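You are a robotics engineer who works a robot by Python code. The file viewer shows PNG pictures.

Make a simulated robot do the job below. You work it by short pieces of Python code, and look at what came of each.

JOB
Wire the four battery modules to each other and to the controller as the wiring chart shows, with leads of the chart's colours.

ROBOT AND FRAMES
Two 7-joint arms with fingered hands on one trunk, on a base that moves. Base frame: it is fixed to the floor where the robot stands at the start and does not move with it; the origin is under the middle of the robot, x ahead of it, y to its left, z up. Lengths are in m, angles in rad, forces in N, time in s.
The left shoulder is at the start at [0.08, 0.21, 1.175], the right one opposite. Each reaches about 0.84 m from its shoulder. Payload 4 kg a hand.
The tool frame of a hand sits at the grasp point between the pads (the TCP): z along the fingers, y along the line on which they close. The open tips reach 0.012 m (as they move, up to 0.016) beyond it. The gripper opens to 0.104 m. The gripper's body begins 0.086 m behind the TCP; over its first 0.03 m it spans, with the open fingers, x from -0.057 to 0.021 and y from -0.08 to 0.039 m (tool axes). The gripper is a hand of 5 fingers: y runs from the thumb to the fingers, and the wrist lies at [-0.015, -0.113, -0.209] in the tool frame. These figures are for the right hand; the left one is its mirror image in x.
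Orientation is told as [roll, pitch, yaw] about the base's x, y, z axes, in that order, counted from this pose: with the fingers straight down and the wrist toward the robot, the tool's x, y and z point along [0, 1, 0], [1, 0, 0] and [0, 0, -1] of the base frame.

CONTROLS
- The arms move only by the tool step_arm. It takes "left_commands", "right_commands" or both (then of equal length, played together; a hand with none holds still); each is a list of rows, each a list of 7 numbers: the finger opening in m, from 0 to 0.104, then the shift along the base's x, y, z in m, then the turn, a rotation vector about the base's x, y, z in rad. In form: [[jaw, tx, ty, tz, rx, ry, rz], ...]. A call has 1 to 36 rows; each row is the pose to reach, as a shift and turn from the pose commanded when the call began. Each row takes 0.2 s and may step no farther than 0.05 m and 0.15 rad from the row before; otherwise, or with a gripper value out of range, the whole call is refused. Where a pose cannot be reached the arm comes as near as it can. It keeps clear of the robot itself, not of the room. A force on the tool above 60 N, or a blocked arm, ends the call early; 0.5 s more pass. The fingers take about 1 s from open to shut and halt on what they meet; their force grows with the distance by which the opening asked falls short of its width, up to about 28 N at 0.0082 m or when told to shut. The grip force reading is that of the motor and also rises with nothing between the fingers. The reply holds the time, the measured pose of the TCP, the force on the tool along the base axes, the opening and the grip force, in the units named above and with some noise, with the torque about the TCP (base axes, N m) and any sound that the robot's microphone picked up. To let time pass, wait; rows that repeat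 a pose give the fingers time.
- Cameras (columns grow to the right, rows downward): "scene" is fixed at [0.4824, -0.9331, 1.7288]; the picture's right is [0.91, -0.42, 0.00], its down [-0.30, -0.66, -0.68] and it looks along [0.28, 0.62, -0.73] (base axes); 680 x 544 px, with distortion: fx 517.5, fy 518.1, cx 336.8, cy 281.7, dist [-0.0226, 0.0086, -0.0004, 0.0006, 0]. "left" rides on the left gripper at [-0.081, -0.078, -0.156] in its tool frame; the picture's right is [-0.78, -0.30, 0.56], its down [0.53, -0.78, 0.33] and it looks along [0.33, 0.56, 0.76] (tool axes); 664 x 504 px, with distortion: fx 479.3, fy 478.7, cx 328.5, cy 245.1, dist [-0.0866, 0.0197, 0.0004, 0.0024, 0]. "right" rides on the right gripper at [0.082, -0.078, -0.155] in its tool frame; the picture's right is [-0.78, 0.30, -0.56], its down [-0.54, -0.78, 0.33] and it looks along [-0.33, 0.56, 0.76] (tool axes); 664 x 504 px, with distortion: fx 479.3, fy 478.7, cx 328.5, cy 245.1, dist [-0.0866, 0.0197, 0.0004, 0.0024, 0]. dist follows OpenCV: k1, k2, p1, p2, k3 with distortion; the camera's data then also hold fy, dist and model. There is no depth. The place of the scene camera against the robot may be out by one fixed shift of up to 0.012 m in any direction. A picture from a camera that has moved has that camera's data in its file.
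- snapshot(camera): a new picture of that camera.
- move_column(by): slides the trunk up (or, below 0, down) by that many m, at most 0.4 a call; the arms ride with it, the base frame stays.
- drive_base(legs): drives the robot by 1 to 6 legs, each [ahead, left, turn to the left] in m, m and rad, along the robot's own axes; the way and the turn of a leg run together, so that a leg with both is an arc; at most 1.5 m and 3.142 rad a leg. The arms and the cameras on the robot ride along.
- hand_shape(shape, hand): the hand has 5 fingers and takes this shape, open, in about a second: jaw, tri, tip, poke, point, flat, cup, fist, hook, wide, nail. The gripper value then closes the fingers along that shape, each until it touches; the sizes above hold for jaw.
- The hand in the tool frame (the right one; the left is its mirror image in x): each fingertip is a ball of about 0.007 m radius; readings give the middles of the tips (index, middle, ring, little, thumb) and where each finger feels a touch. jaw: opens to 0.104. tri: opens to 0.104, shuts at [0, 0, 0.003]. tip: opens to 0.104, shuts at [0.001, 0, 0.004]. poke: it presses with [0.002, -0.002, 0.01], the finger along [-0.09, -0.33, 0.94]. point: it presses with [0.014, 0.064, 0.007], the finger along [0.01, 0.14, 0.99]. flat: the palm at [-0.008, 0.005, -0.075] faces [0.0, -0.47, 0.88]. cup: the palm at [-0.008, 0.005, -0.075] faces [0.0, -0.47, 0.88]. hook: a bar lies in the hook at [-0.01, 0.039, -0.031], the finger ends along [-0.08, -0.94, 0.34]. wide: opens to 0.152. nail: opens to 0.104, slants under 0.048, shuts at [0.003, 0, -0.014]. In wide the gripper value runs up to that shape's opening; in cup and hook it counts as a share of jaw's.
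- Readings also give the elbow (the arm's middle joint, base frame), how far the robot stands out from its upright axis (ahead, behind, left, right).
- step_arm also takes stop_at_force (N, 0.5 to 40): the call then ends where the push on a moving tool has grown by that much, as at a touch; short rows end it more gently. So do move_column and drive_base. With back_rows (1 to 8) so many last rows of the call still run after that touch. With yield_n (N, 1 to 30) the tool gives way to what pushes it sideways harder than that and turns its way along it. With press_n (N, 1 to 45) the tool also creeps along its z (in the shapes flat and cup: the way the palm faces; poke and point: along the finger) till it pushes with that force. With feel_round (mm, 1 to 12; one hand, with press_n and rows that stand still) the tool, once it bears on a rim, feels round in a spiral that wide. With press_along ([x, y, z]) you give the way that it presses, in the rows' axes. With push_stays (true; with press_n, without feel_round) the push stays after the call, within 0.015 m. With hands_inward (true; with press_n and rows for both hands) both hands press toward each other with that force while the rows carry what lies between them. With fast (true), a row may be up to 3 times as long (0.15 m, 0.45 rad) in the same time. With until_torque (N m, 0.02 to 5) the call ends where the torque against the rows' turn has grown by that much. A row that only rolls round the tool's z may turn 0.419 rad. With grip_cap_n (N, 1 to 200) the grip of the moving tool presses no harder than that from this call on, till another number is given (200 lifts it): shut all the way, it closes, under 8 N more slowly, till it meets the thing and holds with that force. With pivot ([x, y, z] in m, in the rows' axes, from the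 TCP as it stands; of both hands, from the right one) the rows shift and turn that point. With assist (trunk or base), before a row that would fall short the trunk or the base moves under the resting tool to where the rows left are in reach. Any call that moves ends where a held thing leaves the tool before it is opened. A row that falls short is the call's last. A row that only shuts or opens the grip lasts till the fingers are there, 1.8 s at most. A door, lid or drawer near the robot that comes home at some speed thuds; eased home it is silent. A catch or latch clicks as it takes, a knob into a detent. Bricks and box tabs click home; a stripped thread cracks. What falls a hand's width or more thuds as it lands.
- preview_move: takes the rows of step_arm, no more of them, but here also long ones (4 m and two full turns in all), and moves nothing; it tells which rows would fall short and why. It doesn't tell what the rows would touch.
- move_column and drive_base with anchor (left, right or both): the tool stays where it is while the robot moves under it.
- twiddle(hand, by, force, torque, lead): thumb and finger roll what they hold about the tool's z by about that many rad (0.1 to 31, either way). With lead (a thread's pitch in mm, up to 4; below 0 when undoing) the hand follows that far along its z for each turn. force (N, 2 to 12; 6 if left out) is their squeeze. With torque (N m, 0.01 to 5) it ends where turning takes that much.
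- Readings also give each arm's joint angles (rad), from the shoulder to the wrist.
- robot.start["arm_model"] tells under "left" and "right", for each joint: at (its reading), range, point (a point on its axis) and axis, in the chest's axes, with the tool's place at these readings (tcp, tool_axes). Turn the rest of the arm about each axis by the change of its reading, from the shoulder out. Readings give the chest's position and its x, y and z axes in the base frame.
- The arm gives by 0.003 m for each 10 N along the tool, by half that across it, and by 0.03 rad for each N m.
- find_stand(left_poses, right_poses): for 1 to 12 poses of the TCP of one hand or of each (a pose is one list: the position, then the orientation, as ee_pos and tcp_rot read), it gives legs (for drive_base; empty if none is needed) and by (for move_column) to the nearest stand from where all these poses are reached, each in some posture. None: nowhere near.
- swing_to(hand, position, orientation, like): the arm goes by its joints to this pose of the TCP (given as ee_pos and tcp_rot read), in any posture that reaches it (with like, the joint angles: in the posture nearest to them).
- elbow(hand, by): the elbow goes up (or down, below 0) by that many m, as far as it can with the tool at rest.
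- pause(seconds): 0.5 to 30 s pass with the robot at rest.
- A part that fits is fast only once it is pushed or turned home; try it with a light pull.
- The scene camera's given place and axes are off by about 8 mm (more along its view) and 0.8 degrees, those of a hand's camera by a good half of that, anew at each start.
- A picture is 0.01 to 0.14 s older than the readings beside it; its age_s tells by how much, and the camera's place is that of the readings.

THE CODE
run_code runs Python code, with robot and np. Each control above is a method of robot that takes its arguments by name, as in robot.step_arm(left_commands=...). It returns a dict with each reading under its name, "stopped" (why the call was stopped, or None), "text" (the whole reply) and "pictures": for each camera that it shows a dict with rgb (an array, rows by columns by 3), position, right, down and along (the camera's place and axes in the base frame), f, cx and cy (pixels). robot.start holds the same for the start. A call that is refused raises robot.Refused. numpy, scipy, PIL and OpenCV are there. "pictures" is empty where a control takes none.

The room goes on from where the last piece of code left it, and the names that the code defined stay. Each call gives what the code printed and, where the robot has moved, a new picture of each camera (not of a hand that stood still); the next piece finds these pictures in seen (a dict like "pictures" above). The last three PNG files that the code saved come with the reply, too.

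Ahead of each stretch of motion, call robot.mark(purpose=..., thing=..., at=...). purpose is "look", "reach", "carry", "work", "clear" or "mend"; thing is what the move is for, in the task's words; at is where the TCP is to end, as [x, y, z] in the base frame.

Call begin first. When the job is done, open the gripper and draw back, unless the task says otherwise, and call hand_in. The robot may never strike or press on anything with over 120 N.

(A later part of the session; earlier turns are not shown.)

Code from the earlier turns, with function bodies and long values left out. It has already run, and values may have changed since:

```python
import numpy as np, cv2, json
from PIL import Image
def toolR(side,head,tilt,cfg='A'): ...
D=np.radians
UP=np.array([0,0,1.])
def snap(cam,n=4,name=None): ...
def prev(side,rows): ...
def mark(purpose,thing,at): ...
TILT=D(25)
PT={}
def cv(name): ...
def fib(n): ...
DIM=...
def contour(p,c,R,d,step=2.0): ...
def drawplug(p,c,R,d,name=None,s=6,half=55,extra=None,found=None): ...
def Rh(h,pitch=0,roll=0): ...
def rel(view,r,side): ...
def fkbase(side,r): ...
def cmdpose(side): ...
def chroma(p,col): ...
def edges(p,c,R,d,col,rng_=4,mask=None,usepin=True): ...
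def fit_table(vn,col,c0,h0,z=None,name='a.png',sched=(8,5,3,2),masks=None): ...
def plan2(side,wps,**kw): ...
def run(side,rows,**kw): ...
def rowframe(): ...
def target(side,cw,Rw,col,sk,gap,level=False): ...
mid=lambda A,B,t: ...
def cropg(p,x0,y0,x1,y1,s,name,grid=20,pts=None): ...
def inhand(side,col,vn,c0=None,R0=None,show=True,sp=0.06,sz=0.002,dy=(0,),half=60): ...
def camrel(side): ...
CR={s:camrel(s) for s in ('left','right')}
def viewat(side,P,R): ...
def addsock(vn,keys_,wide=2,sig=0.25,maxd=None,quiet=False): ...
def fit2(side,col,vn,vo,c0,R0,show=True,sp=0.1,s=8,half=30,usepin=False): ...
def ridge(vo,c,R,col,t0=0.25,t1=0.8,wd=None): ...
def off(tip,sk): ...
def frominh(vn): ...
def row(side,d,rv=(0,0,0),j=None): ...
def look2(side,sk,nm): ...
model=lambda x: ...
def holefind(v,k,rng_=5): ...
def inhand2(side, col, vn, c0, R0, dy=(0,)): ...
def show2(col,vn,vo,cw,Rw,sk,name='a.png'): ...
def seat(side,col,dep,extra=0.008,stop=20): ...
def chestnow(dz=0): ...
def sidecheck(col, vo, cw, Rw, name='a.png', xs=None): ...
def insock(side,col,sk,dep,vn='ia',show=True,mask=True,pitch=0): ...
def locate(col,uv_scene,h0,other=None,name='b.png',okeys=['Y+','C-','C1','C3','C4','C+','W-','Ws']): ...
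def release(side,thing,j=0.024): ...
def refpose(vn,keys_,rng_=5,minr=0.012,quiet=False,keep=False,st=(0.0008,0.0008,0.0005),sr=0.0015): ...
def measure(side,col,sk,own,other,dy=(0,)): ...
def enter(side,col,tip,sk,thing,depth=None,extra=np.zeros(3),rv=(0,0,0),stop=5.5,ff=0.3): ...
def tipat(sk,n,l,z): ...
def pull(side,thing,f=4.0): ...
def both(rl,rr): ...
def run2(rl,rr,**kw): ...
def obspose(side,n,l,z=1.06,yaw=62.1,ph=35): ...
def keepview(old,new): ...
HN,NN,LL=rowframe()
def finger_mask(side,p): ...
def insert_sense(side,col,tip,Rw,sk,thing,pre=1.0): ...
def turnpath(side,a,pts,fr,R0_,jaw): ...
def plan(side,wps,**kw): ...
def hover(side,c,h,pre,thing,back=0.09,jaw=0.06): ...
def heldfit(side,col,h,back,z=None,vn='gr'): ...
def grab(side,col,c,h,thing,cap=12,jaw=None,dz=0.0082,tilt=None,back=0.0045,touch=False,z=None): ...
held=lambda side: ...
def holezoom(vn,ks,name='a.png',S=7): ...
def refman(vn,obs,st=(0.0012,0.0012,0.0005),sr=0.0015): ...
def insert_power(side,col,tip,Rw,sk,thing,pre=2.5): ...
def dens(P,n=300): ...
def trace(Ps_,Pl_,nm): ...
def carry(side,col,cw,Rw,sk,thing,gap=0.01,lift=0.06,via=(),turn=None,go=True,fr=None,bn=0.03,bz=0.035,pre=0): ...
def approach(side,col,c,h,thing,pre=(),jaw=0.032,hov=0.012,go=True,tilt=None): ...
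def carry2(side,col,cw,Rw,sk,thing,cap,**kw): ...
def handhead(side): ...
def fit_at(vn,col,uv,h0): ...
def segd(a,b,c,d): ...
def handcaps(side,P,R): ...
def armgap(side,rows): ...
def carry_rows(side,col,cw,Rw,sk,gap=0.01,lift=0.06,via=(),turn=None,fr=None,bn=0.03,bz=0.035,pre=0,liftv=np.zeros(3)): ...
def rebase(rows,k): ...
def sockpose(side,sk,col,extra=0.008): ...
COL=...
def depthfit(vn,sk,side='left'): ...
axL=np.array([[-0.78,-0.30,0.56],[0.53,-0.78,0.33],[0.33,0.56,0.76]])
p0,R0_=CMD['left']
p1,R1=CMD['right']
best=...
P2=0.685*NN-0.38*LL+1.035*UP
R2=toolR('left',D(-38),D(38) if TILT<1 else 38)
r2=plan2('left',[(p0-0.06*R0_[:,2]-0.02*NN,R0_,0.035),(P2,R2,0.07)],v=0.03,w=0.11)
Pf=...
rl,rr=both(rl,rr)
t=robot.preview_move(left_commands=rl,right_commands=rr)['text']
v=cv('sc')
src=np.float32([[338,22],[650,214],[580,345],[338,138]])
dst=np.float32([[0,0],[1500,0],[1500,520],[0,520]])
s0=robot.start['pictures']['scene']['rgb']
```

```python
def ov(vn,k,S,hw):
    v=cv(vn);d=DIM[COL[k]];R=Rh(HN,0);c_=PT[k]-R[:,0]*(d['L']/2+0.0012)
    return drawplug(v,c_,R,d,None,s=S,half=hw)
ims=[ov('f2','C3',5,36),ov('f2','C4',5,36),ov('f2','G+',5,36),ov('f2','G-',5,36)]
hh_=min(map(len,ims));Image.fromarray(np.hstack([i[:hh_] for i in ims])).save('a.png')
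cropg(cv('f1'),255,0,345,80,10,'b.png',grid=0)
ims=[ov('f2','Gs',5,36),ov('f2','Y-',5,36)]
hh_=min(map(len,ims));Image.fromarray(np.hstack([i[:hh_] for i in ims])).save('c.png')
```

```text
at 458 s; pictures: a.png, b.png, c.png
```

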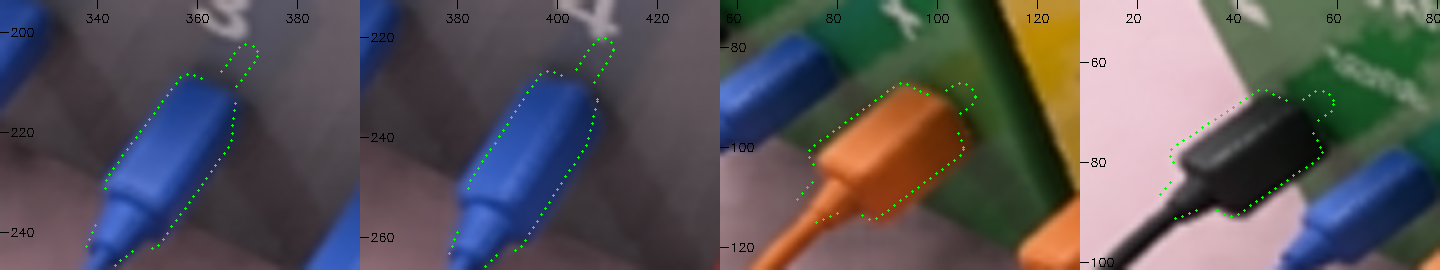

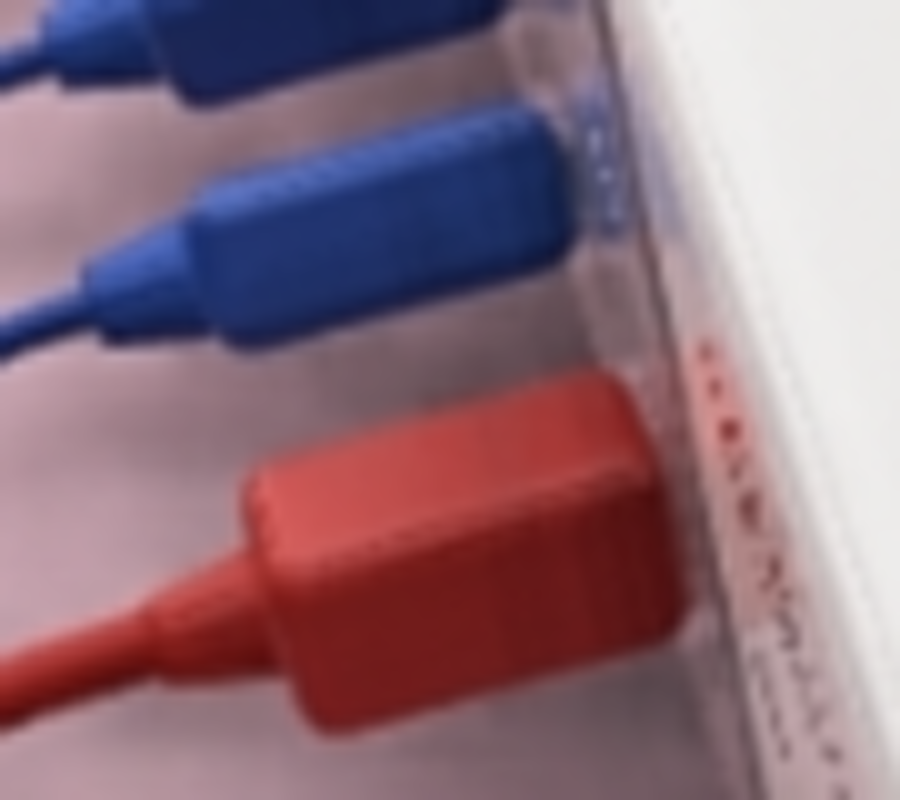

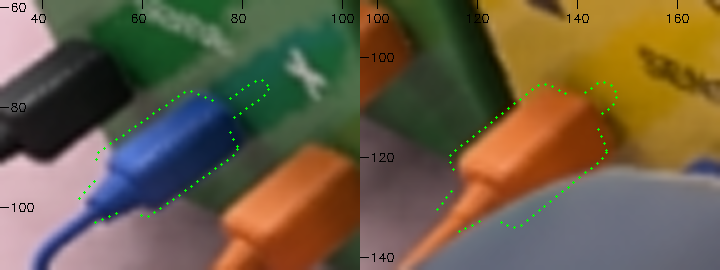

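Request:
hand_in()

```text
Handed in.
```

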